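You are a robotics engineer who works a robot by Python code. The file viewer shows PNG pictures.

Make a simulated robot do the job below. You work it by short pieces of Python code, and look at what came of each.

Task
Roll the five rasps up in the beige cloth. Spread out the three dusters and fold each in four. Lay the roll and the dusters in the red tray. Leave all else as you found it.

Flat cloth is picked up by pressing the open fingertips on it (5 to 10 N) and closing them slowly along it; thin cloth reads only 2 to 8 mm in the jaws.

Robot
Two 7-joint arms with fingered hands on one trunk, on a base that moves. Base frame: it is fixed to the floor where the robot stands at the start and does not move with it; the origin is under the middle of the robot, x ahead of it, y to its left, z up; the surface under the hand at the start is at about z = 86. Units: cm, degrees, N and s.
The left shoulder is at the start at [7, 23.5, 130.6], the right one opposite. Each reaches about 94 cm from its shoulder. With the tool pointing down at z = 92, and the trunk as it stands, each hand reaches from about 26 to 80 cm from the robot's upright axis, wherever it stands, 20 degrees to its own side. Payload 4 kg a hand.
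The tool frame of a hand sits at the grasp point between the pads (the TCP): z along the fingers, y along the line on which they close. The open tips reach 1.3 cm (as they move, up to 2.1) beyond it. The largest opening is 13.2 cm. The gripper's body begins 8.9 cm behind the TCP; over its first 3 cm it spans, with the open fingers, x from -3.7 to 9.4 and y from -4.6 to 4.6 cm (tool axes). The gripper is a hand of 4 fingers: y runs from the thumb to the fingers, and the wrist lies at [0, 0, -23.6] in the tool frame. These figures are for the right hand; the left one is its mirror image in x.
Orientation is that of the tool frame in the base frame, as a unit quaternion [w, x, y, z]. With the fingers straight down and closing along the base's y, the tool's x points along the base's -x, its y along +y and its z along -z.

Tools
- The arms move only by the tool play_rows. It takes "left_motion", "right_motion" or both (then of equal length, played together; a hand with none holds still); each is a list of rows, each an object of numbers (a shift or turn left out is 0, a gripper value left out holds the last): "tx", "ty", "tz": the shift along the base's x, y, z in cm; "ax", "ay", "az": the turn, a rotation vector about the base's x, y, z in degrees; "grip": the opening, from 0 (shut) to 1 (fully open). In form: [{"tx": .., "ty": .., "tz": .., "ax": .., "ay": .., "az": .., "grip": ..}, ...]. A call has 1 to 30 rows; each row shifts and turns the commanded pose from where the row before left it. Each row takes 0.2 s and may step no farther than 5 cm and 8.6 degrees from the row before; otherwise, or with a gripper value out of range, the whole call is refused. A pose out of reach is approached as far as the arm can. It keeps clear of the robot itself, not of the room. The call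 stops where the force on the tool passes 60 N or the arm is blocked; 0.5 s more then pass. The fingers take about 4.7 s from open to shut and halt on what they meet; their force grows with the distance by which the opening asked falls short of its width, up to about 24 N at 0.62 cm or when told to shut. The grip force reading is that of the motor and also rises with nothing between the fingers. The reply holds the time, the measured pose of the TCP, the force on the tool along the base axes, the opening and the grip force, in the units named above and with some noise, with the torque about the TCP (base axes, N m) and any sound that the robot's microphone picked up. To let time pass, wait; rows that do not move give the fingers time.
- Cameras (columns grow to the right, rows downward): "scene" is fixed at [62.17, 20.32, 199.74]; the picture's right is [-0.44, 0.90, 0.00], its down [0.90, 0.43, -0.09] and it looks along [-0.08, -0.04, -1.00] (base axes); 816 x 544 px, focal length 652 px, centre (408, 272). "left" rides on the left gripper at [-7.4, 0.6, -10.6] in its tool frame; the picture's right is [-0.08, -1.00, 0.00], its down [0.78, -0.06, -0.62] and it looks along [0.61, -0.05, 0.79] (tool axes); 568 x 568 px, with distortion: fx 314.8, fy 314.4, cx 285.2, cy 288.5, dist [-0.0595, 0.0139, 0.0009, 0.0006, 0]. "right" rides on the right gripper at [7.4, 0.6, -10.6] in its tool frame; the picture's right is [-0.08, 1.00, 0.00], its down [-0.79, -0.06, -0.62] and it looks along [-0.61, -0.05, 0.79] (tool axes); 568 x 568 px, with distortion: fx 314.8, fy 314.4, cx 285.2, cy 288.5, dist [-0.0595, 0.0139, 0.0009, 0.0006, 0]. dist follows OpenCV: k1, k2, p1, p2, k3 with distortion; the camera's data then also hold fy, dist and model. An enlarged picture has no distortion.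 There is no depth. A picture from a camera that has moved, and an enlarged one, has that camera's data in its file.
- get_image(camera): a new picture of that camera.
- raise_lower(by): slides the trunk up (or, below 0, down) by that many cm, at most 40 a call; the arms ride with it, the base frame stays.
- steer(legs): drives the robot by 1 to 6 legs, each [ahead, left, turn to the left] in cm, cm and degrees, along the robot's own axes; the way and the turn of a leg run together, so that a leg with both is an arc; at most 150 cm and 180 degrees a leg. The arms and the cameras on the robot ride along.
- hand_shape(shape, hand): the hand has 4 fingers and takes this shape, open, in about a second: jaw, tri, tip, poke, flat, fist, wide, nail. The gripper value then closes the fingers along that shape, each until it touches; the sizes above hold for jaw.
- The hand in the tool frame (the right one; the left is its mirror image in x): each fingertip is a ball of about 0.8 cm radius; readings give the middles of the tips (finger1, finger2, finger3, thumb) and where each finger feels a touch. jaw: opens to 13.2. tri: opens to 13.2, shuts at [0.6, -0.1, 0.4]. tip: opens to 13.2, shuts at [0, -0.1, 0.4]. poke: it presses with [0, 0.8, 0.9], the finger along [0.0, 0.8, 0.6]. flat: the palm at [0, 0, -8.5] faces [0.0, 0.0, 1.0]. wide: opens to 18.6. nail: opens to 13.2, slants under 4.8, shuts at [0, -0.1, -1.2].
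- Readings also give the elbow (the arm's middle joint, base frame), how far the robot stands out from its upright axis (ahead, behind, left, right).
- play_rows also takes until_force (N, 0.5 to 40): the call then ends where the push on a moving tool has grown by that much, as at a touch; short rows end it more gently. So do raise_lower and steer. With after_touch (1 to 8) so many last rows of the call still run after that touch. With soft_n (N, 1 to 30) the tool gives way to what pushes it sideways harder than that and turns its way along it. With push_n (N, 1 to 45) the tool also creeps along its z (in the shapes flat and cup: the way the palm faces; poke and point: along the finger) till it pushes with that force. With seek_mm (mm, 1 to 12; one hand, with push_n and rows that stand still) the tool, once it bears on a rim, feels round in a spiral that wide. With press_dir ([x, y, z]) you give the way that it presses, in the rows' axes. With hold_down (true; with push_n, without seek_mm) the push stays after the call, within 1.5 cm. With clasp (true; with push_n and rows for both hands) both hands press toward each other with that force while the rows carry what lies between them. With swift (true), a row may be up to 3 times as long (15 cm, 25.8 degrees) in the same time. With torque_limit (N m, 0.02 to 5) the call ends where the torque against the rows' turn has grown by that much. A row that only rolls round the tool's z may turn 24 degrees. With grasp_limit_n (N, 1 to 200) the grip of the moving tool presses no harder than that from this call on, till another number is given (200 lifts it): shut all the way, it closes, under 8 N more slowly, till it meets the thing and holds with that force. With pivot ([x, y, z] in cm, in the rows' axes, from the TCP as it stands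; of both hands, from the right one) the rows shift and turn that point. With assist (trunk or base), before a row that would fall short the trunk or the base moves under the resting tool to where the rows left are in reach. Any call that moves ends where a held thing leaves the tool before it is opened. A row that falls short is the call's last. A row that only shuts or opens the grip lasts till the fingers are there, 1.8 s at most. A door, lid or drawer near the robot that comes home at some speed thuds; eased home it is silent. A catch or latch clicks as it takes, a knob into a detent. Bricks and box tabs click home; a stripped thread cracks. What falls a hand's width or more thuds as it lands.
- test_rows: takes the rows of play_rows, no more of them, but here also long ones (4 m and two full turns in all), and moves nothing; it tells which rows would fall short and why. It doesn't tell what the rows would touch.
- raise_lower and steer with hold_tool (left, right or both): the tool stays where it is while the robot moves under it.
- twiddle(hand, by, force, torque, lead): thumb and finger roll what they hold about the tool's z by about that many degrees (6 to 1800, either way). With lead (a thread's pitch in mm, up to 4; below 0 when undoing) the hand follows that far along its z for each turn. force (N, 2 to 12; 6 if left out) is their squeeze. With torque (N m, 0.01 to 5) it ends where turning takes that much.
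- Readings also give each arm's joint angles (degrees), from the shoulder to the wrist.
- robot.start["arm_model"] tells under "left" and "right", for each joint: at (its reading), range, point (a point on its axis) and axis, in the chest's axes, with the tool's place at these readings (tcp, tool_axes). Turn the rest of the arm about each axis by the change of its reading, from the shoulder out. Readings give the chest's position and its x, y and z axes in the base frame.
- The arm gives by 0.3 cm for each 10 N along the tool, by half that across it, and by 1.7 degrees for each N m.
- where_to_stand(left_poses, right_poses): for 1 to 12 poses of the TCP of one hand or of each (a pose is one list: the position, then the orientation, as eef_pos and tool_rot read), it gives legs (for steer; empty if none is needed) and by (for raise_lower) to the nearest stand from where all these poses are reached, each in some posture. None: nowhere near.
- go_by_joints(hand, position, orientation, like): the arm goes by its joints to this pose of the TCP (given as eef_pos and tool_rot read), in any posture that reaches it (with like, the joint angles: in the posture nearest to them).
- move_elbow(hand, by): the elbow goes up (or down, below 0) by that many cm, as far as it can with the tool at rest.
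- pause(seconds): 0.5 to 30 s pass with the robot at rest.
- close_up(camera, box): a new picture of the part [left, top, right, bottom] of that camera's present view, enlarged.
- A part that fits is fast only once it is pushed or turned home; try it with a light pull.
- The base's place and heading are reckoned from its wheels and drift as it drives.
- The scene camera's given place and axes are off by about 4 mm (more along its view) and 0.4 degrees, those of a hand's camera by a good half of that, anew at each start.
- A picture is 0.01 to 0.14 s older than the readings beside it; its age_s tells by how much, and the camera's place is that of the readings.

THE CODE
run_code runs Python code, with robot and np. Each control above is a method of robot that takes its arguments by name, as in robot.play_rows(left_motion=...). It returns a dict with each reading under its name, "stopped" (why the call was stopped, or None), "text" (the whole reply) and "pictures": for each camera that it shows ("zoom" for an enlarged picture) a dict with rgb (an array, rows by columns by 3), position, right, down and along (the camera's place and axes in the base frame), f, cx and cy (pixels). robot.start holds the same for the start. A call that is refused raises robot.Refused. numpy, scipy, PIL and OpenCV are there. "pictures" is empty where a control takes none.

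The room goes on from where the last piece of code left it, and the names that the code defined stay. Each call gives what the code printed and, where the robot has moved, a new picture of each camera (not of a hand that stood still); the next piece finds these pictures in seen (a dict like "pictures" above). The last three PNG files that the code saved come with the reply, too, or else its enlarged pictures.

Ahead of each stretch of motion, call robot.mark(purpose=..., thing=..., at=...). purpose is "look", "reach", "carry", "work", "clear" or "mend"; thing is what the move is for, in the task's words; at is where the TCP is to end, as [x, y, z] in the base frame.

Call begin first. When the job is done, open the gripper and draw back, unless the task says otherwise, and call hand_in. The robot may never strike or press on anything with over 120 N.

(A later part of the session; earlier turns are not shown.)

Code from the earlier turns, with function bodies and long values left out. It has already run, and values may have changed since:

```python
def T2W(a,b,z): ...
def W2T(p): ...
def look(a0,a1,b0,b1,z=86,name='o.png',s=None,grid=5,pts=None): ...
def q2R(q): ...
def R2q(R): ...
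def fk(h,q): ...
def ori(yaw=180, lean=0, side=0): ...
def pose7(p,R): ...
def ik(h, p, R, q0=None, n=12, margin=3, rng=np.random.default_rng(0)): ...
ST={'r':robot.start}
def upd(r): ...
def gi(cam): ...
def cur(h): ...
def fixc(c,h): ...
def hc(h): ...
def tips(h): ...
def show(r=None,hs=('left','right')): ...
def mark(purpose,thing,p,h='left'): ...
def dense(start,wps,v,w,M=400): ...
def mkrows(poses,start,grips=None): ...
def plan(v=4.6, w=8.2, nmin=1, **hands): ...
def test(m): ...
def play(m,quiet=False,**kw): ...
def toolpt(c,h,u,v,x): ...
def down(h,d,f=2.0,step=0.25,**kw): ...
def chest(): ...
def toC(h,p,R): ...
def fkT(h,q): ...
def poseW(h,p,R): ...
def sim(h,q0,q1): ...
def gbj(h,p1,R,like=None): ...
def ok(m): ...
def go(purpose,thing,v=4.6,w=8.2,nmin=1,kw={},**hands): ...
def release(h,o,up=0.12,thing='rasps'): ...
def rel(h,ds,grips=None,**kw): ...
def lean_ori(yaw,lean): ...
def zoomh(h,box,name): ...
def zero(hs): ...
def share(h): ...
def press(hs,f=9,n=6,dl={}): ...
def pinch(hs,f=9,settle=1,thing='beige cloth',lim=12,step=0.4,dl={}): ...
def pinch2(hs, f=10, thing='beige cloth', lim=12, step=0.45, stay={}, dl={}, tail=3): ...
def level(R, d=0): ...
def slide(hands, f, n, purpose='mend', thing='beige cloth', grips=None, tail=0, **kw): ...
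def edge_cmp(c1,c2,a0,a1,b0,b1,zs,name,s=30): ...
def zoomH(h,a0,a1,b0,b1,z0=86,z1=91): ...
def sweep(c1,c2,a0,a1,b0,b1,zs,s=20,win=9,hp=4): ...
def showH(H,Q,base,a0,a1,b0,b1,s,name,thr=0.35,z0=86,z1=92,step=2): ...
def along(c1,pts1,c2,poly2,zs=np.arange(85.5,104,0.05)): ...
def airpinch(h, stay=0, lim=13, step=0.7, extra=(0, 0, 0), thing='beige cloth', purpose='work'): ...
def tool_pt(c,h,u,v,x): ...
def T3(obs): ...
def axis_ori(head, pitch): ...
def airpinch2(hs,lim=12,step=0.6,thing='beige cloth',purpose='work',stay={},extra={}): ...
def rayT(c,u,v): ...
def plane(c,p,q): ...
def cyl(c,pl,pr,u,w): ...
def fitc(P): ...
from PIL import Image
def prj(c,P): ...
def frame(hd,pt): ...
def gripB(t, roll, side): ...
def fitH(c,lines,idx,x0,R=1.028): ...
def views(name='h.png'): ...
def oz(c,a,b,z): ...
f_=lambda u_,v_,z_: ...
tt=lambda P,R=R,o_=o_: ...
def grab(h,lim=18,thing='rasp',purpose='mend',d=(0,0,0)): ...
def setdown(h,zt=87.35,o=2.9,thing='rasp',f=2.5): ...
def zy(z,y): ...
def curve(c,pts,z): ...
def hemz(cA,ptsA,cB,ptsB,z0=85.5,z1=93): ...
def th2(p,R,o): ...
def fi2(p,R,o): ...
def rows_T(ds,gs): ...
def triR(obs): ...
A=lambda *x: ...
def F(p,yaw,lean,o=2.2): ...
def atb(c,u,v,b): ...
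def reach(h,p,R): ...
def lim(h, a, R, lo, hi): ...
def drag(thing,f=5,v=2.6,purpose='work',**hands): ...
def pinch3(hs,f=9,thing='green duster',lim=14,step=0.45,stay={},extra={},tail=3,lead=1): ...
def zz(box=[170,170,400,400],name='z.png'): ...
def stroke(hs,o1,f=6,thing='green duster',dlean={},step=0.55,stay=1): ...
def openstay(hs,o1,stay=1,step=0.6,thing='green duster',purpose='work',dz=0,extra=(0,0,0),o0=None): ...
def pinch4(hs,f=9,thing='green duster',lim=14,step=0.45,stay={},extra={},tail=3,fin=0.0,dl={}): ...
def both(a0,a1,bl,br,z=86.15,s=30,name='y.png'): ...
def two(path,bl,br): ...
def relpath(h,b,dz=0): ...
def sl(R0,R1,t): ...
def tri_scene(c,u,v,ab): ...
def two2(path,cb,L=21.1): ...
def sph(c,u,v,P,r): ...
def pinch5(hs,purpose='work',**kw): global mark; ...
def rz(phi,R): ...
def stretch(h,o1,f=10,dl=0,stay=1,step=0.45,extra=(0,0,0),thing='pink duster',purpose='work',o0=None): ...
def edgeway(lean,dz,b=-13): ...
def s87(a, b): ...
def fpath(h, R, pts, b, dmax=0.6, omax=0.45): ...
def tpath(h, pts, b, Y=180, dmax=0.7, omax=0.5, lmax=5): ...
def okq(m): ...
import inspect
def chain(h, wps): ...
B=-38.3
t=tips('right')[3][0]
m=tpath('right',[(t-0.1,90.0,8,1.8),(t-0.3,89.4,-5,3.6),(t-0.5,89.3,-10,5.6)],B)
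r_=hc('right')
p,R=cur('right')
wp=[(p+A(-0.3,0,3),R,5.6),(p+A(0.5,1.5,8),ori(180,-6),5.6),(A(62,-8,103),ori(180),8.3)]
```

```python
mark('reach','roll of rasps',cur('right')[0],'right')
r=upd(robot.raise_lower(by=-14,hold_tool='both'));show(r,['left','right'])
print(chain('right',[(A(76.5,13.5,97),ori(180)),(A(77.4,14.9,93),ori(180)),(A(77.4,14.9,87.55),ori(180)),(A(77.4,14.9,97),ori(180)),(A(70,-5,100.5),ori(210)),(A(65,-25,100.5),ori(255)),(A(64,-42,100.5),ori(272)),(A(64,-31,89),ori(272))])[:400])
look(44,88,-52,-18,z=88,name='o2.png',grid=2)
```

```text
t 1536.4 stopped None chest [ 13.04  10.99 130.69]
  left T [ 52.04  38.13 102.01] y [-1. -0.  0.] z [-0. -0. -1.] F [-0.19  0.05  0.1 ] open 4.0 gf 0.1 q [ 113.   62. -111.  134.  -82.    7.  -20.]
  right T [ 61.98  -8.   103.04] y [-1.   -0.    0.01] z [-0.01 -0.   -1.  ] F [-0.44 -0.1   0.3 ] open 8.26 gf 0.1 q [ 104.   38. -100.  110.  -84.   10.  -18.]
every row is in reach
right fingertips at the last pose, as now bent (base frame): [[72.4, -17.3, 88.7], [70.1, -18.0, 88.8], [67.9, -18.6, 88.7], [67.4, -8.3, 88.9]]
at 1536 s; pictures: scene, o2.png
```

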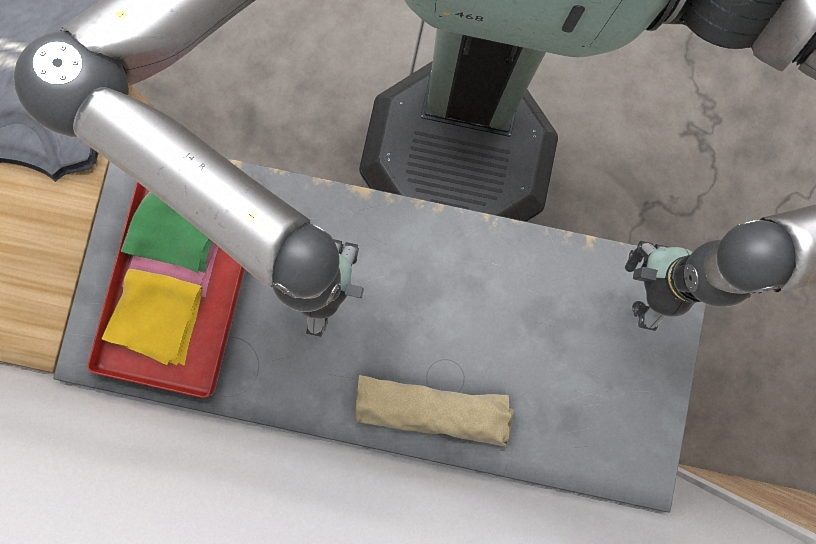

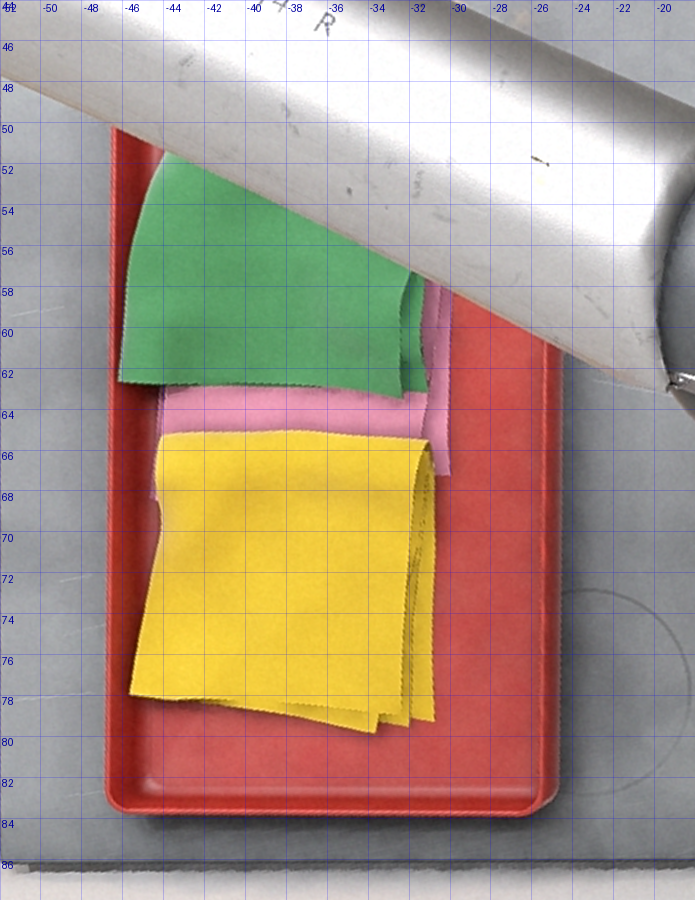

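```python
R=ori(180)
go('reach','roll of rasps',v=4,right=[(A(75.8,12.5,97.5),R,8.6),(A(77.5,14.9,92.5),R,8.6)])
print(tips('right').round(1))
r_=hc('right');Image.fromarray(r_['rgb']).resize((900,900)).save('h.png')
look(44,88,-52,-18,z=88,name='o2.png',grid=2)
look(66,88,-6,30,z=88,name='o1.png',grid=2)
```

```text
t 1539.5 stopped None chest [ 13.09  11.17 130.47]
  right T [77.43 14.92 92.52] y [-1.  0.  0.] z [-0. -0. -1.] F [-0.51  0.02  0.8 ] open 8.59 gf 0.0 q [  93.  -20. -134.   32.  -65.   39.  -29.]
  >> right joints allow a turn about the tool's z of: [210.0, -160.0]
[[72.3 12.6 92. ]
 [72.3 14.9 92. ]
 [72.4 17.2 92. ]
 [82.7 15.  92.1]]
at 1540 s; pictures: scene, right, h.png, o2.png, o1.png
```

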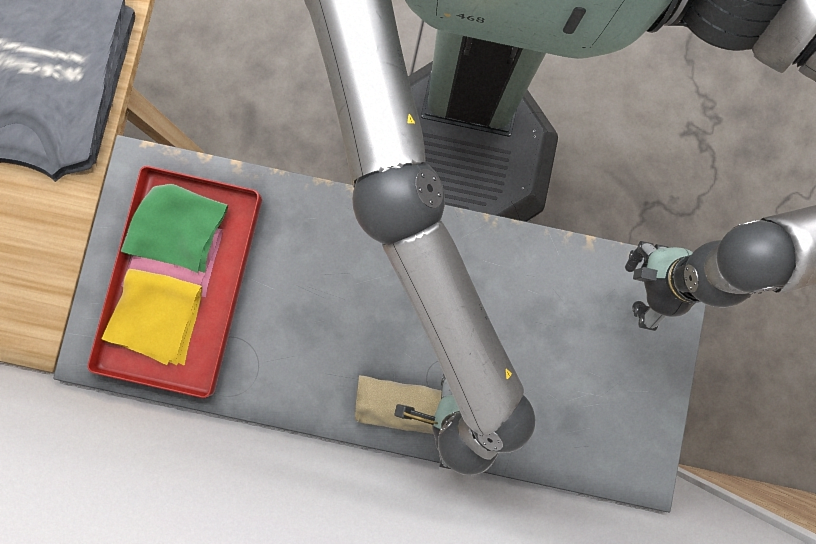

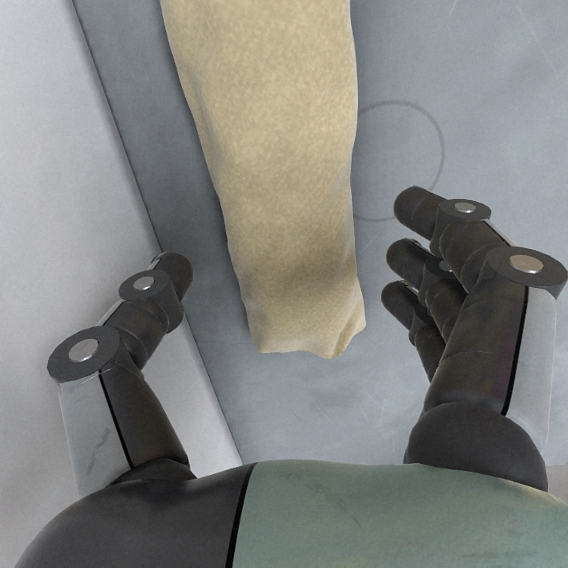

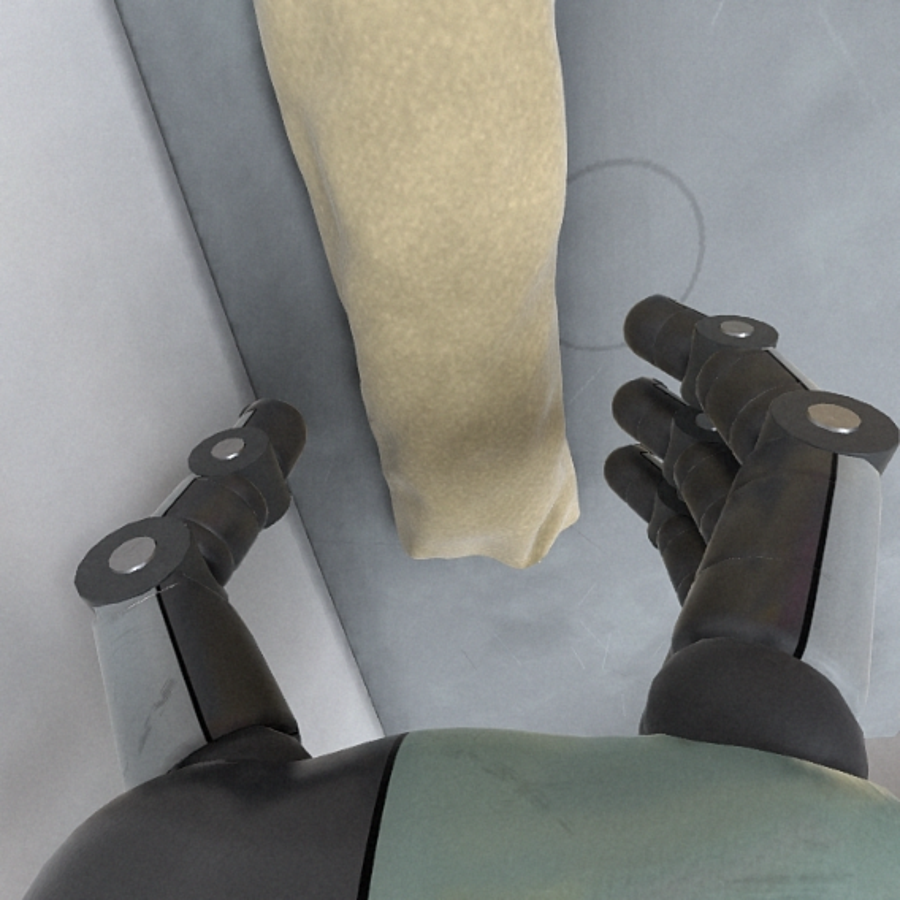

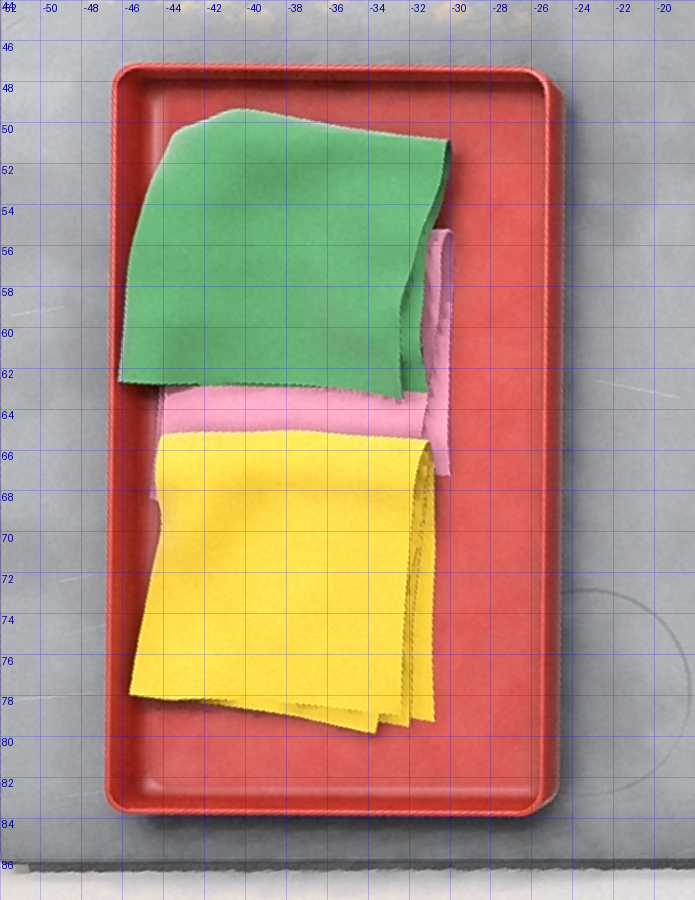

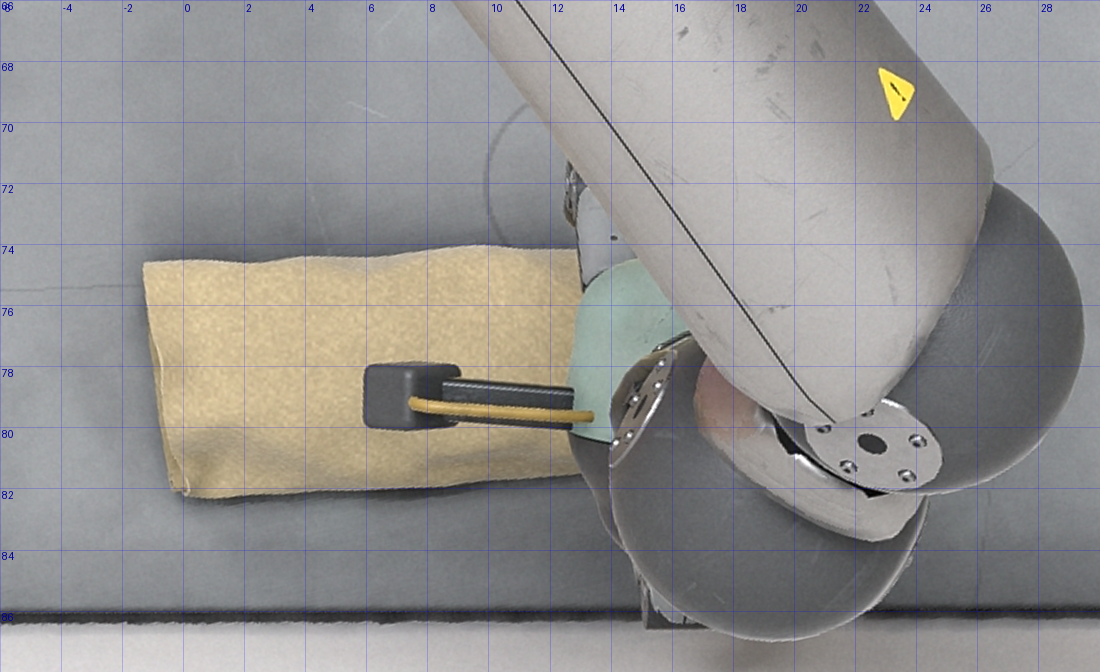

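```python
go('reach','roll of rasps',v=1.2,kw=dict(until_force=5),right=[(A(77.5,14.9,87.55),ori(180),8.6)])
print(tips('right').round(2))
r_=hc('right');Image.fromarray(r_['rgb']).resize((900,900)).save('h.png')
```

```text
t 1542.1 stopped None chest [ 13.09  11.2  130.47]
  right T [77.54 14.87 87.49] y [-1. -0. -0.] z [ 0. -0. -1.] F [-0.17 -0.27  0.9 ] open 8.59 gf 0.0 q [  87.  -23. -141.   26.  -59.   41.  -28.]
  >> right joints allow a turn about the tool's z of: [200.0, -150.0]
[[72.39 12.55 86.91]
 [72.44 14.79 86.92]
 [72.46 17.11 86.92]
 [82.76 14.97 87.12]]
at 1542 s; pictures: scene, right, h.png
```

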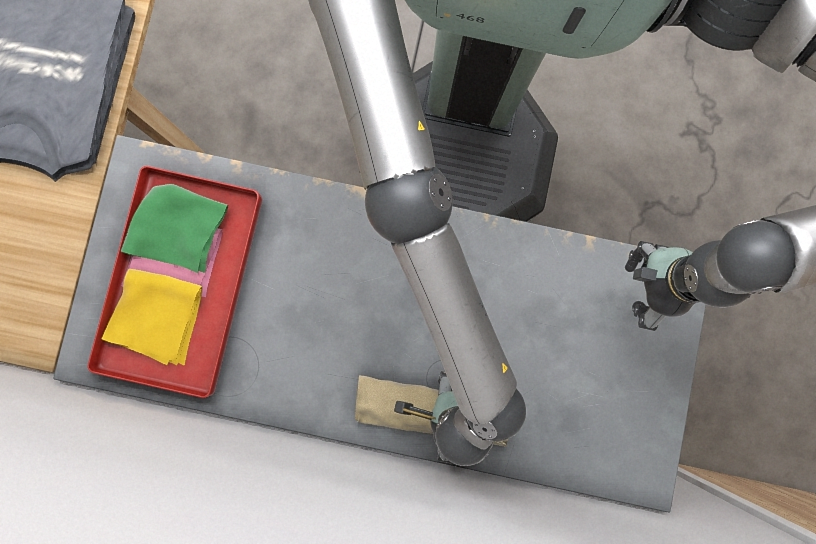

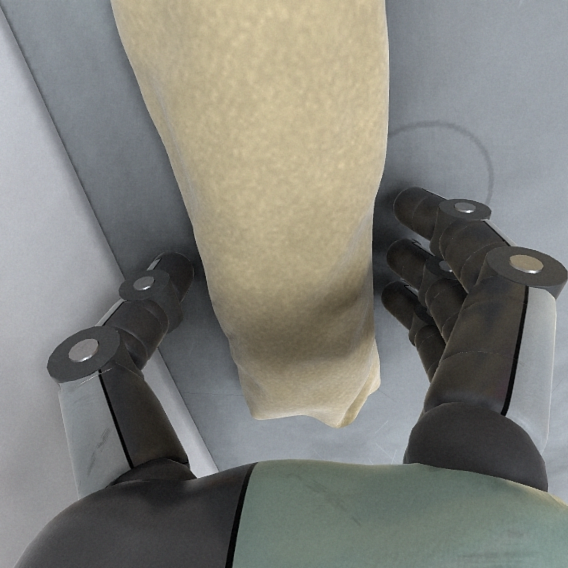

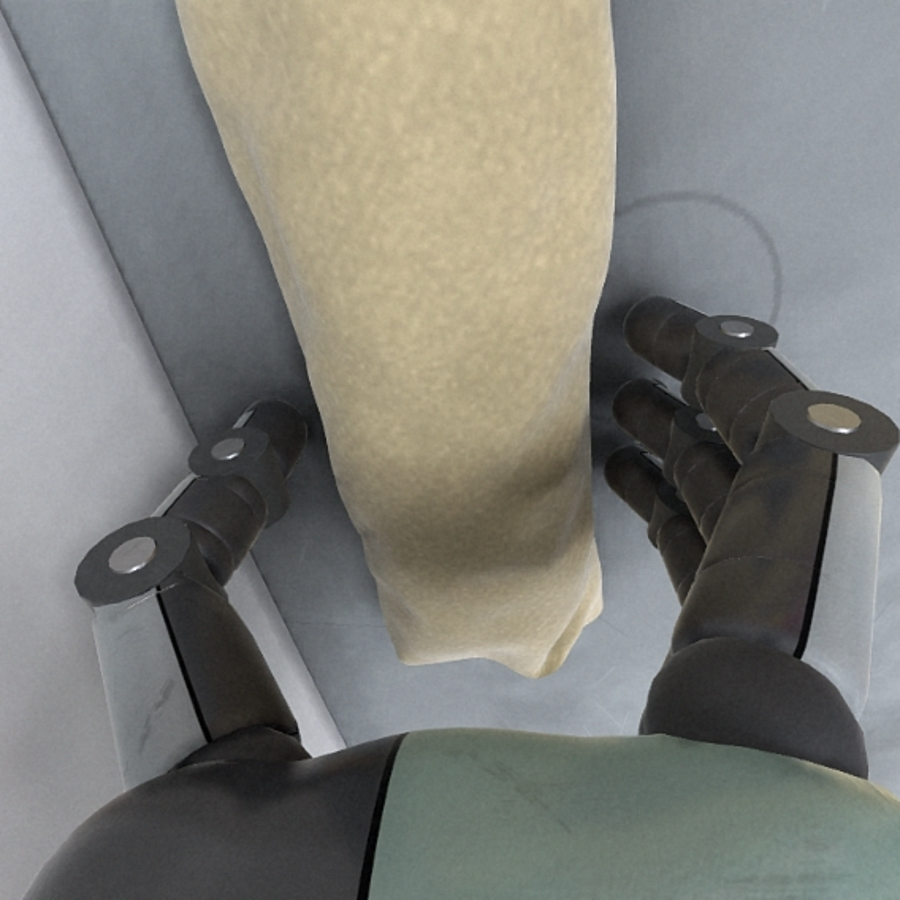

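```python
mark('reach','roll of rasps',cur('right')[0],'right')
rel('right',[(0,0,0)]*6,[0]*6,grasp_limit_n=13)
print(tips('right').round(2));print({k:v for k,v in ST['r'].items() if 'touch' in k or 'feel' in k or 'torque' in k})
r_=hc('right');Image.fromarray(r_['rgb']).resize((900,900)).save('h.png')
```

```text
t 1547.0 stopped None chest [ 13.07  11.19 130.47]
  right T [77.51 14.9  87.52] y [-1. -0. -0.] z [ 0. -0. -1.] F [-1.23 -0.83  0.9 ] open 5.08 gf 12.9 q [  87.  -23. -141.   26.  -59.   41.  -28.]
  >> left_mean force: [-0.35, 0.12, -0.2] | right_mean force: [-1.15, -0.78, 1.53] | right joints allow a turn about the tool's z of: [200.0, -150.0]
[[75.42 12.66 86.96]
 [75.26 14.83 86.93]
 [75.28 17.17 86.95]
 [82.76 14.89 87.18]]
{'left_wrist_torque': [0.0, -0.05, 0.02], 'right_wrist_torque': [0.17, -0.05, 0.0]}
at 1547 s; pictures: scene, right, h.png
```

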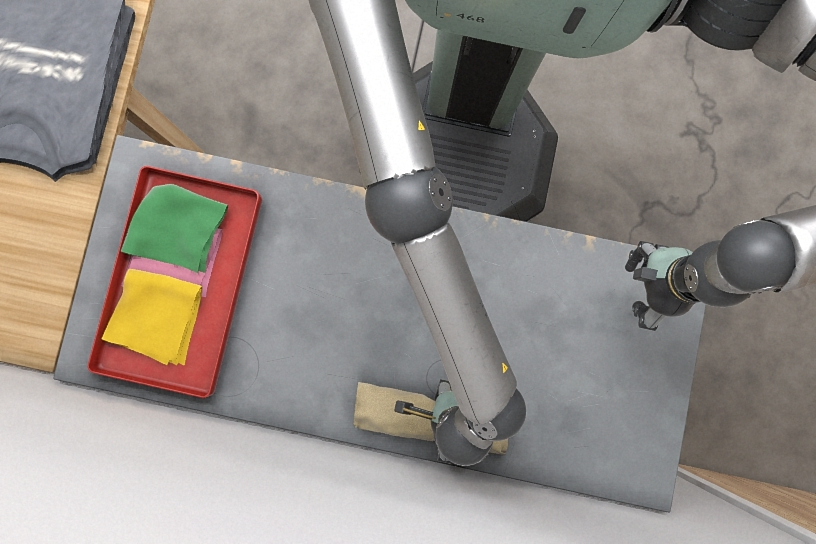

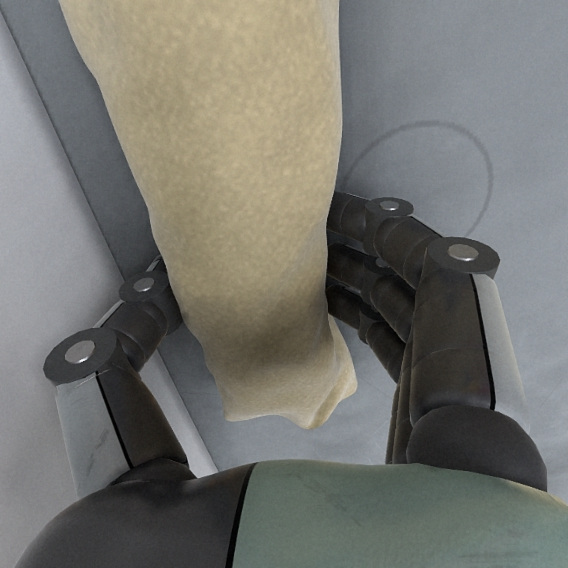

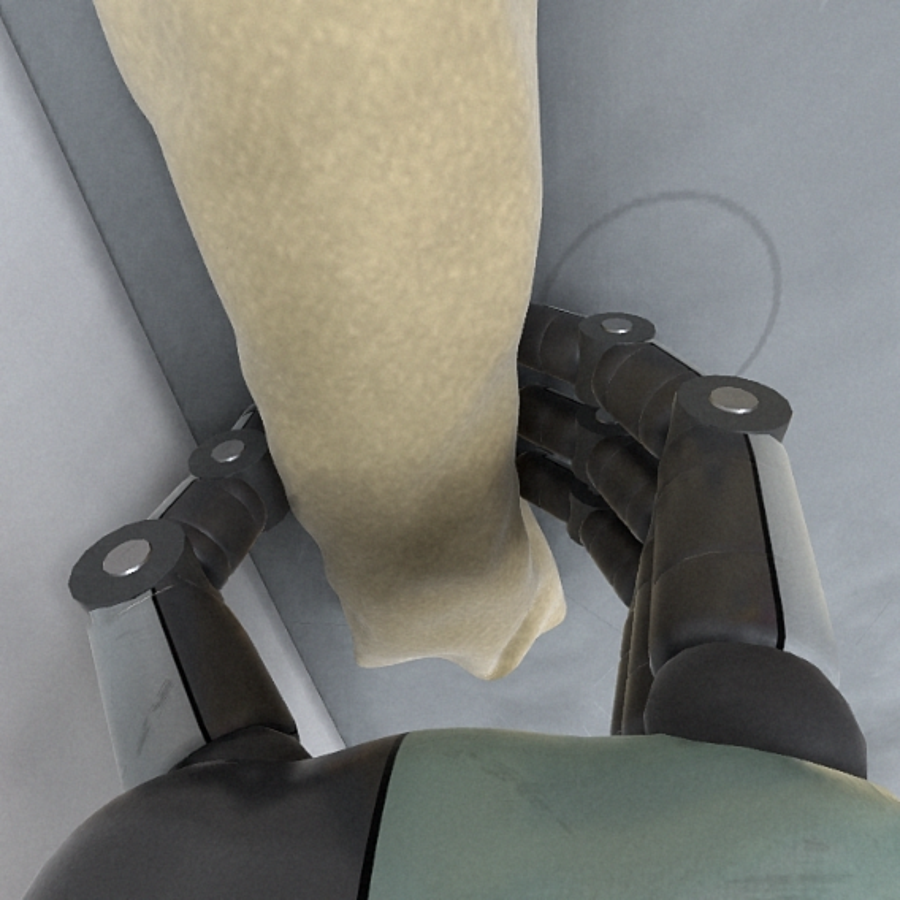

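```python
print(ST['r']['text'])
look(66,88,-6,30,z=88,name='o1.png',grid=2)
l_=hc('left');Image.fromarray(l_['rgb']).resize((900,900)).save('h.png')
```

```text
time_s: 1547.0
left_eef_pos: [40.54, 50.59, 101.94]
left_tool_rot: [0.001, 0.786, -0.618, 0.0]
left_force: [-0.3, 0.0, -0.2]
left_mean force: [-0.35, 0.12, -0.2]
left_wrist_torque: [0.0, -0.05, 0.02]
left_opening: 4.0
left_grasp_force: 0.0
left_shape: jaw
left_fingertips: [[-2.19, 2.77, 0.5], [0.04, 2.85, 0.51], [2.27, 2.82, 0.46], [-0.01, -3.05, 0.4]]
left_joint angles: [113.2, 62.2, -111.1, 133.9, -82.4, 7.3, -19.9]
left_elbow: [21.01, 70.92, 136.89]
right_eef_pos: [71.19, 34.51, 87.87]
right_tool_rot: [-0.001, 0.787, -0.617, 0.001]
right_force: [-1.0, -1.1, 0.9]
right_mean force: [-1.15, -0.78, 1.53]
right_wrist_torque: [0.17, -0.05, 0.0]
right_opening: 5.08
right_grasp_force: 12.9
right_shape: jaw
right_fingertips: [[2.23, 2.1, 0.55], [0.06, 2.25, 0.58], [-2.28, 2.22, 0.56], [0.03, -5.25, 0.35]]
right_joint angles: [86.7, -23.1, -140.9, 26.0, -59.1, 41.1, -27.5]
right_elbow: [48.5, 14.81, 126.3]
right joints allow a turn about the tool's z of: [200.0, -150.0]
trunk travel left (down, up): [-78.5, 15.5]
robot x, y, heading: [9.81, 13.62, 13.6]
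stands out: [73.0, 29.0, 60.0, 31.0]
chest position: [10.07, 13.95, 130.47]
chest axes: [[0.9709, 0.2396, -0.0035], [-0.2396, 0.9709, -0.0019], [0.0029, 0.0027, 1.0]]
at 1547 s; pictures: o1.png, h.png
```

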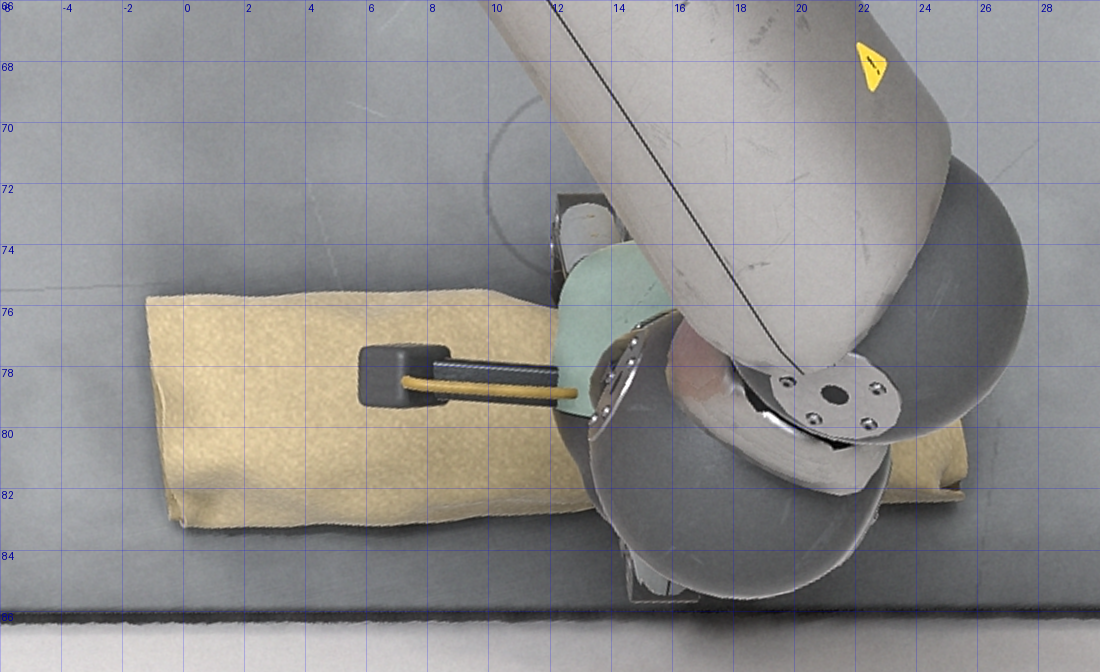

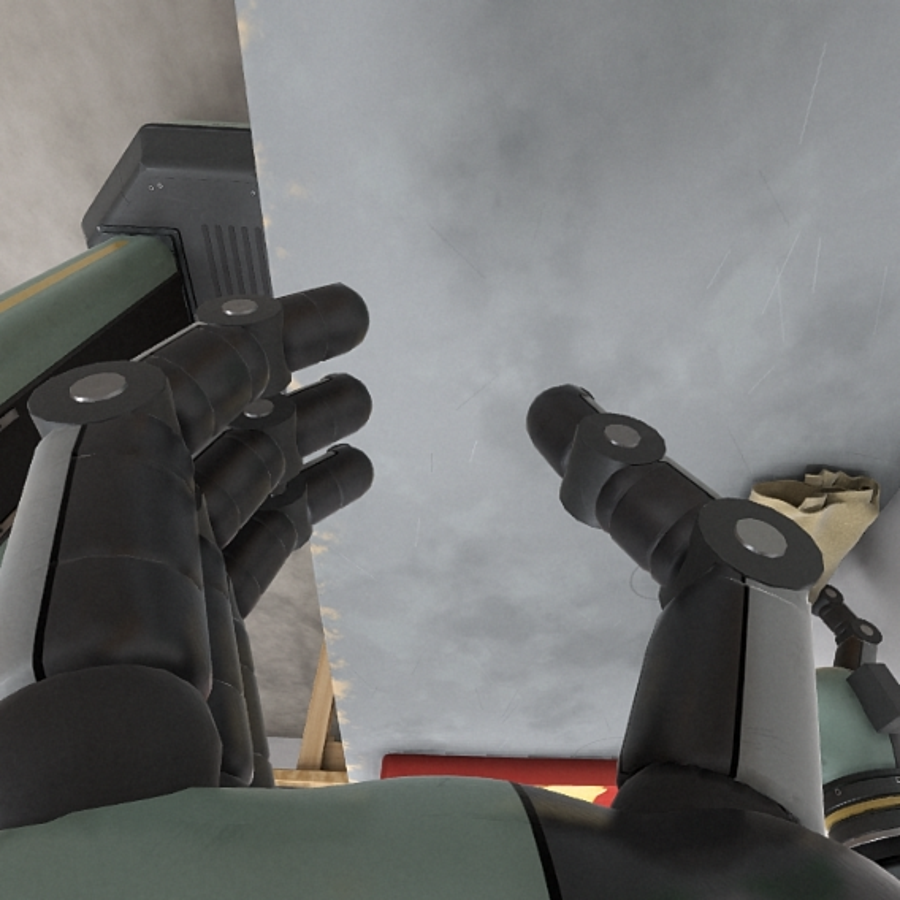

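```python
p,R=cur('right')
mark('carry','roll of rasps',p+A(0,0,2.5),'right')
rel('right',[(0,0,0.3),(0,0,0.4),(0,0,0.5),(0,0,0.5),(0,0,0.5),(0,0,0.3),(0,0,0),(0,0,0),(0,0,0)])
print(tips('right').round(2),ST['r']['right_wrist_torque'])
look(66,88,-6,30,z=90,name='o1.png',grid=2)
views()
```

```text
t 1549.4 stopped None chest [ 13.13  11.2  130.47]
  right T [77.56 14.9  89.9 ] y [-1.   -0.01 -0.  ] z [ 0. -0. -1.] F [-0.72 -0.44 -2.3 ] open 3.76 gf 13.5 q [  90.  -22. -137.   30.  -62.   39.  -29.]
  >> left_mean force: [-0.42, 0.03, -0.14] | right_mean force: [-0.53, -0.73, -2.54] | right joints allow a turn about the tool's z of: [200.0, -160.0]
[[76.46 12.61 89.37]
 [76.23 14.91 89.37]
 [76.15 17.17 89.39]
 [81.79 14.84 89.55]] [0.09, -0.01, 0.0]
at 1550 s; pictures: scene, right, o1.png, h.png
```

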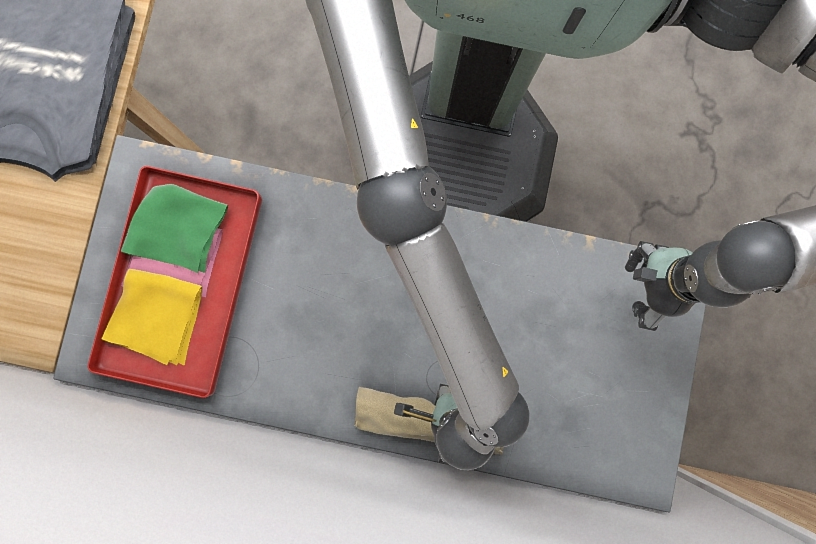

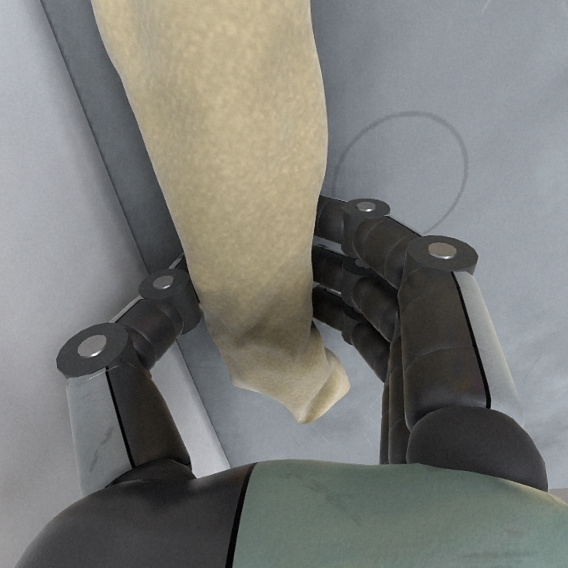

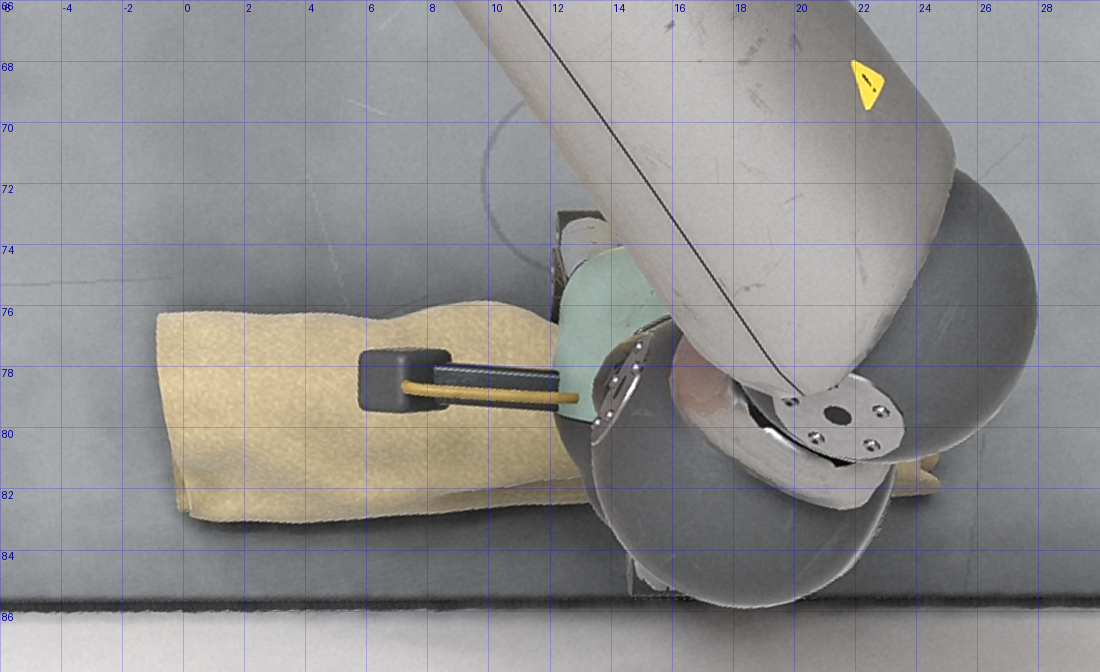

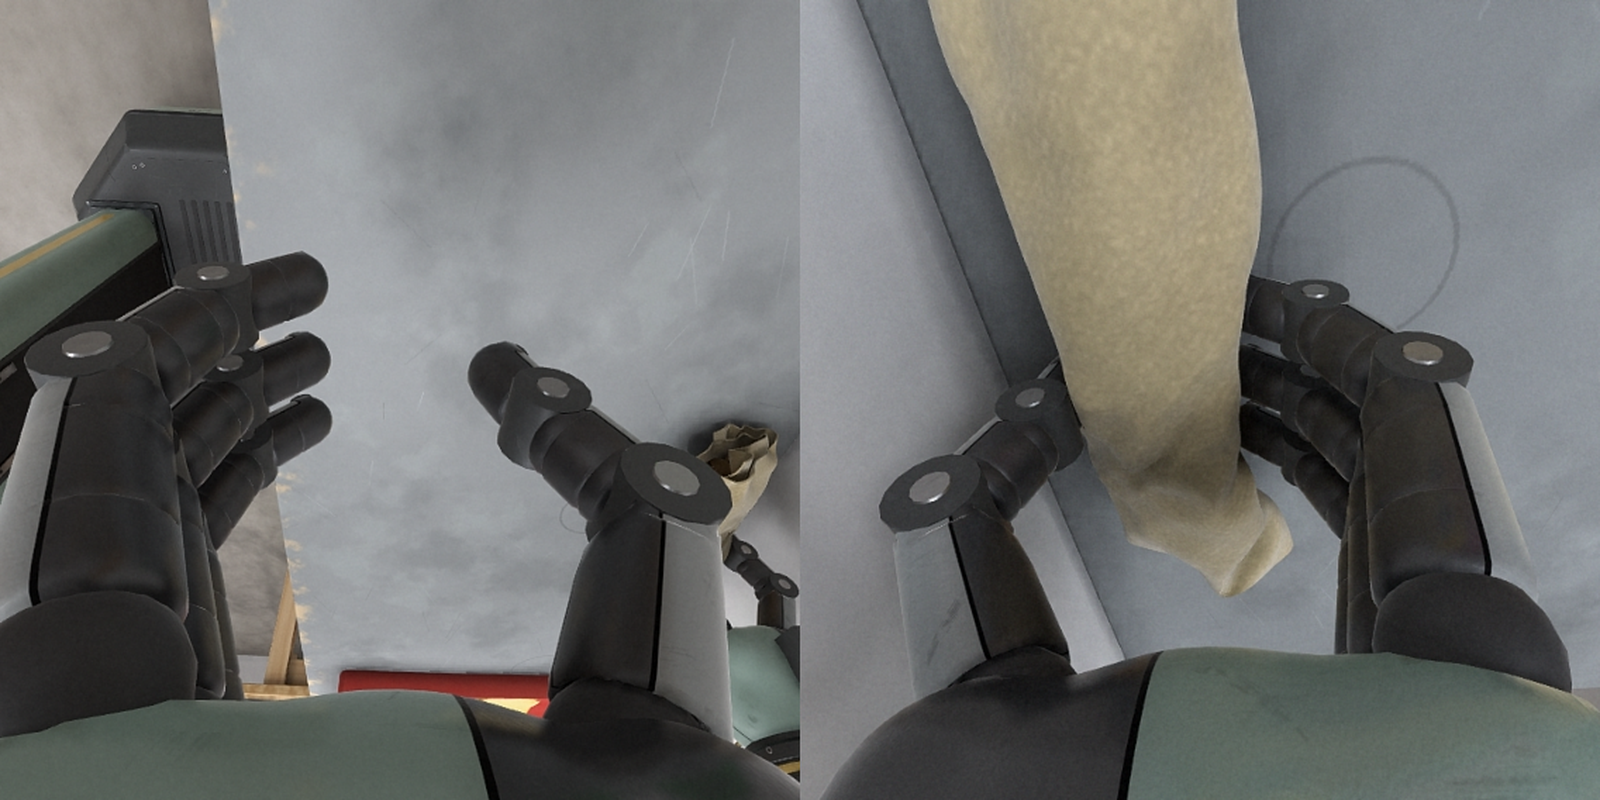

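```python
z=zoomh('left',[470,270,568,430],'z1.png')
Image.open('z1.png').resize((900,900)).save('z1.png')
print(z['rgb'].shape)
zoomh('right',[120,150,420,450],'z2.png')
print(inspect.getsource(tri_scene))
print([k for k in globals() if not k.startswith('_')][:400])
```

```text
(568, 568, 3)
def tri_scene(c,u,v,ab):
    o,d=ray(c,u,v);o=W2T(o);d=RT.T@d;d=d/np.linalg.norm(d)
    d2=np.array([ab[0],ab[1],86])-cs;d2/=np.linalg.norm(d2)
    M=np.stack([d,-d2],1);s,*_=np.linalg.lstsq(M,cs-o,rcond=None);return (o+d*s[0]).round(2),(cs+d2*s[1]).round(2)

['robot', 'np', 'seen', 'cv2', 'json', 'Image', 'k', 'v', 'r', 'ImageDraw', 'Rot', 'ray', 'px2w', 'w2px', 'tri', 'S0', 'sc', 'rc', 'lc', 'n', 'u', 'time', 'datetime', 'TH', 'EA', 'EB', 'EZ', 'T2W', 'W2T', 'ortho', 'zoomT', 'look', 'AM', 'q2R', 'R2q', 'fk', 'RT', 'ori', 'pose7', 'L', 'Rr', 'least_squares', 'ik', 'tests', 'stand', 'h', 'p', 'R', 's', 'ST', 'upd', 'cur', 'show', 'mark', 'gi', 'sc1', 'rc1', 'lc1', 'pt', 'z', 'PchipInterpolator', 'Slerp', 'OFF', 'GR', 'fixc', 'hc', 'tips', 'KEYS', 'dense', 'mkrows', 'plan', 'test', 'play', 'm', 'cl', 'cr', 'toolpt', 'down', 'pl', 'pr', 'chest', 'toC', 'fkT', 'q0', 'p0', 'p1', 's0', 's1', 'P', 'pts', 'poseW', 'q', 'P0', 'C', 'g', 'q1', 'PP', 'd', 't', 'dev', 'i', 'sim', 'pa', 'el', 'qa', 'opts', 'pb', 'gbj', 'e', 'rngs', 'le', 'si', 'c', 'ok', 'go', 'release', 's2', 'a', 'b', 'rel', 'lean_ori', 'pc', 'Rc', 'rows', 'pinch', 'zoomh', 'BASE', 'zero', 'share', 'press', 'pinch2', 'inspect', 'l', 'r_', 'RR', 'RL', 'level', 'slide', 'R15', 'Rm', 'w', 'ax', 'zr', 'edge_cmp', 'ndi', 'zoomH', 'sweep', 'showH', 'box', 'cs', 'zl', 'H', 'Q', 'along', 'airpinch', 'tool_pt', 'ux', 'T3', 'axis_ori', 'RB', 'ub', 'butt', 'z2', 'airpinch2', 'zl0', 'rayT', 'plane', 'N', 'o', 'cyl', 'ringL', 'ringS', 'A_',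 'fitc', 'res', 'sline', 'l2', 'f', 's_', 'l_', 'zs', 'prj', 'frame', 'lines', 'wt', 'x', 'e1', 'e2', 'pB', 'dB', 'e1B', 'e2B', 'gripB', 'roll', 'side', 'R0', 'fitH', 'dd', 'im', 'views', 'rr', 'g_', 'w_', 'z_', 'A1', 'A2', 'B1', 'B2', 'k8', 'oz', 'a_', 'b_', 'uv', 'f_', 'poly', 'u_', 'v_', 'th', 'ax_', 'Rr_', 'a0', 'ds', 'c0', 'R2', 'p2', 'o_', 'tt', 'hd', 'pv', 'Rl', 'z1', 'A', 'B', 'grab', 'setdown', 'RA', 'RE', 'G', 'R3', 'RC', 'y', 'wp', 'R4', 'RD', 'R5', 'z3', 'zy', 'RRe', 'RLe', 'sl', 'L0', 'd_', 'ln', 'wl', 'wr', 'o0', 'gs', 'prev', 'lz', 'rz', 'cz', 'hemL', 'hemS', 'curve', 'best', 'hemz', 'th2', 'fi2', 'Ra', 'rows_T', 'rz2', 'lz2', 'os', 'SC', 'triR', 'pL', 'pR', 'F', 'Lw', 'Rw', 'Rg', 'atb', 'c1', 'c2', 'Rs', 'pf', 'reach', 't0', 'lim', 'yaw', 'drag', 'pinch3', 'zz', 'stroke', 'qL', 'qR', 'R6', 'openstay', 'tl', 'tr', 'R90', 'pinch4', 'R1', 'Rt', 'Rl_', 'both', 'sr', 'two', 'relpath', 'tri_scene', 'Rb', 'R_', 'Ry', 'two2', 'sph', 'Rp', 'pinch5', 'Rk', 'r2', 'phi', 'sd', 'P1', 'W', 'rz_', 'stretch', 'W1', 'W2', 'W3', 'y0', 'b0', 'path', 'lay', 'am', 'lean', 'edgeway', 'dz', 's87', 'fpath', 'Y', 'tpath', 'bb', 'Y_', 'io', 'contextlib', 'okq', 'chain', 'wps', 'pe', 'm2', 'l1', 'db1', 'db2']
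at 1550 s; pictures: z1.png, z2.png
```

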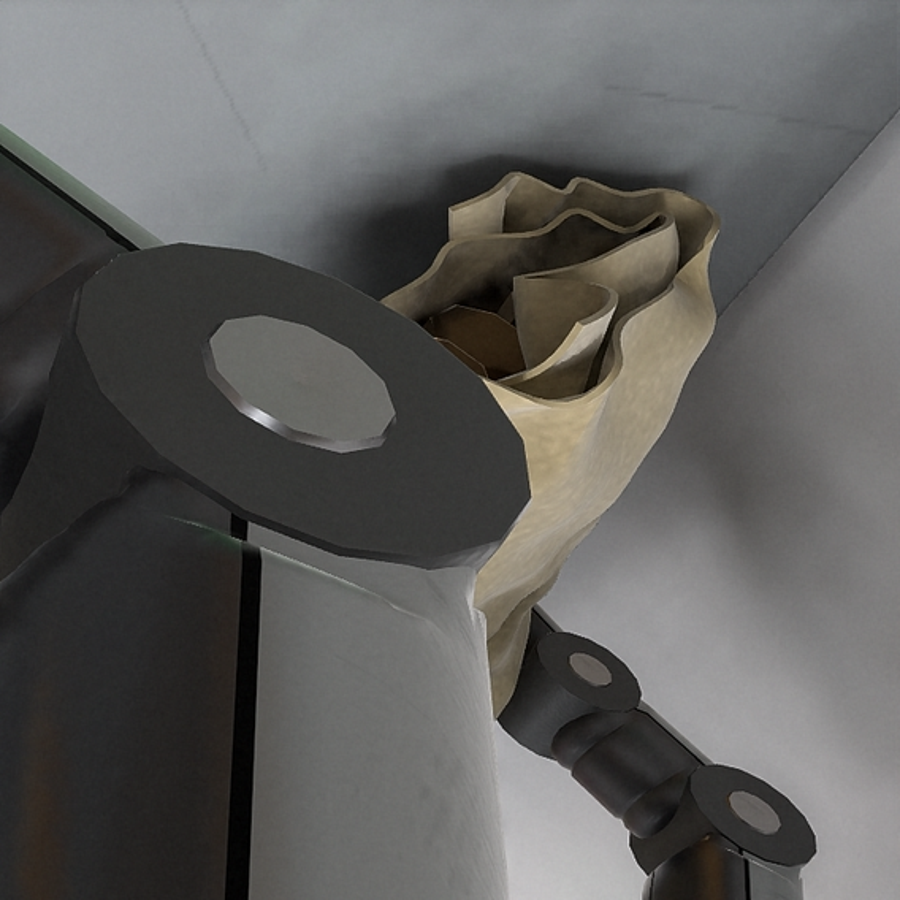

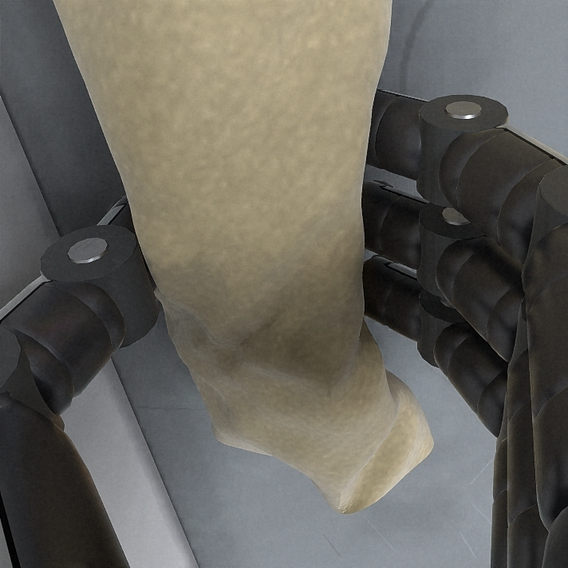

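```python
p,R=cur('right')
go('carry','roll of rasps',v=0.8,right=[(A(77.0,14.9,94),ori(180),None),(A(75.5,14.2,99),ori(180),None)])
r=upd(robot.pause(seconds=0.5));show(r,['right'])
print(tips('right').round(2),ST['r']['right_wrist_torque'])
look(64,88,-6,30,z=98,name='o1.png',grid=2)
views()
z=zoomh('left',[440,270,568,480],'z1.png');Image.open('z1.png').resize((900,900)).save('z1.png')
```

```text
t 1551.5 stopped stopped in row 7 (right hand): the held thing left the tool; the commanded pose is now the measured one chest [ 13.09  11.19 130.47]
  right T [76.84 14.96 94.32] y [-1.  0. -0.] z [ 0.    0.01 -1.  ] F [-0.15  0.24  0.3 ] open 1.22 gf 0.0 q [  96.  -17. -128.   39.  -66.   34.  -28.]
  >> right joints allow a turn about the tool's z of: [220.0, -160.0] | stopped in row 7 (right hand): the held thing left the tool; the commanded pose is now the measured one
t 1552.1 stopped None chest [ 13.1   11.18 130.47]
  right T [76.87 14.94 94.3 ] y [-1.  0.  0.] z [-0.    0.01 -1.  ] F [-0.26 -0.24  0.5 ] open 0.46 gf 0.0 q [  96.  -17. -128.   39.  -66.   35.  -28.]
  >> left_mean force: [-0.46, 0.11, 0.04] | right_mean force: [-0.12, -0.02, 0.47]
[[76.46 12.67 93.84]
 [76.5  14.92 93.8 ]
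 [76.53 17.23 93.79]
 [78.61 14.95 93.93]] [0.05, -0.03, 0.0]
at 1552 s; pictures: scene, right, o1.png, h.png, z1.png
```

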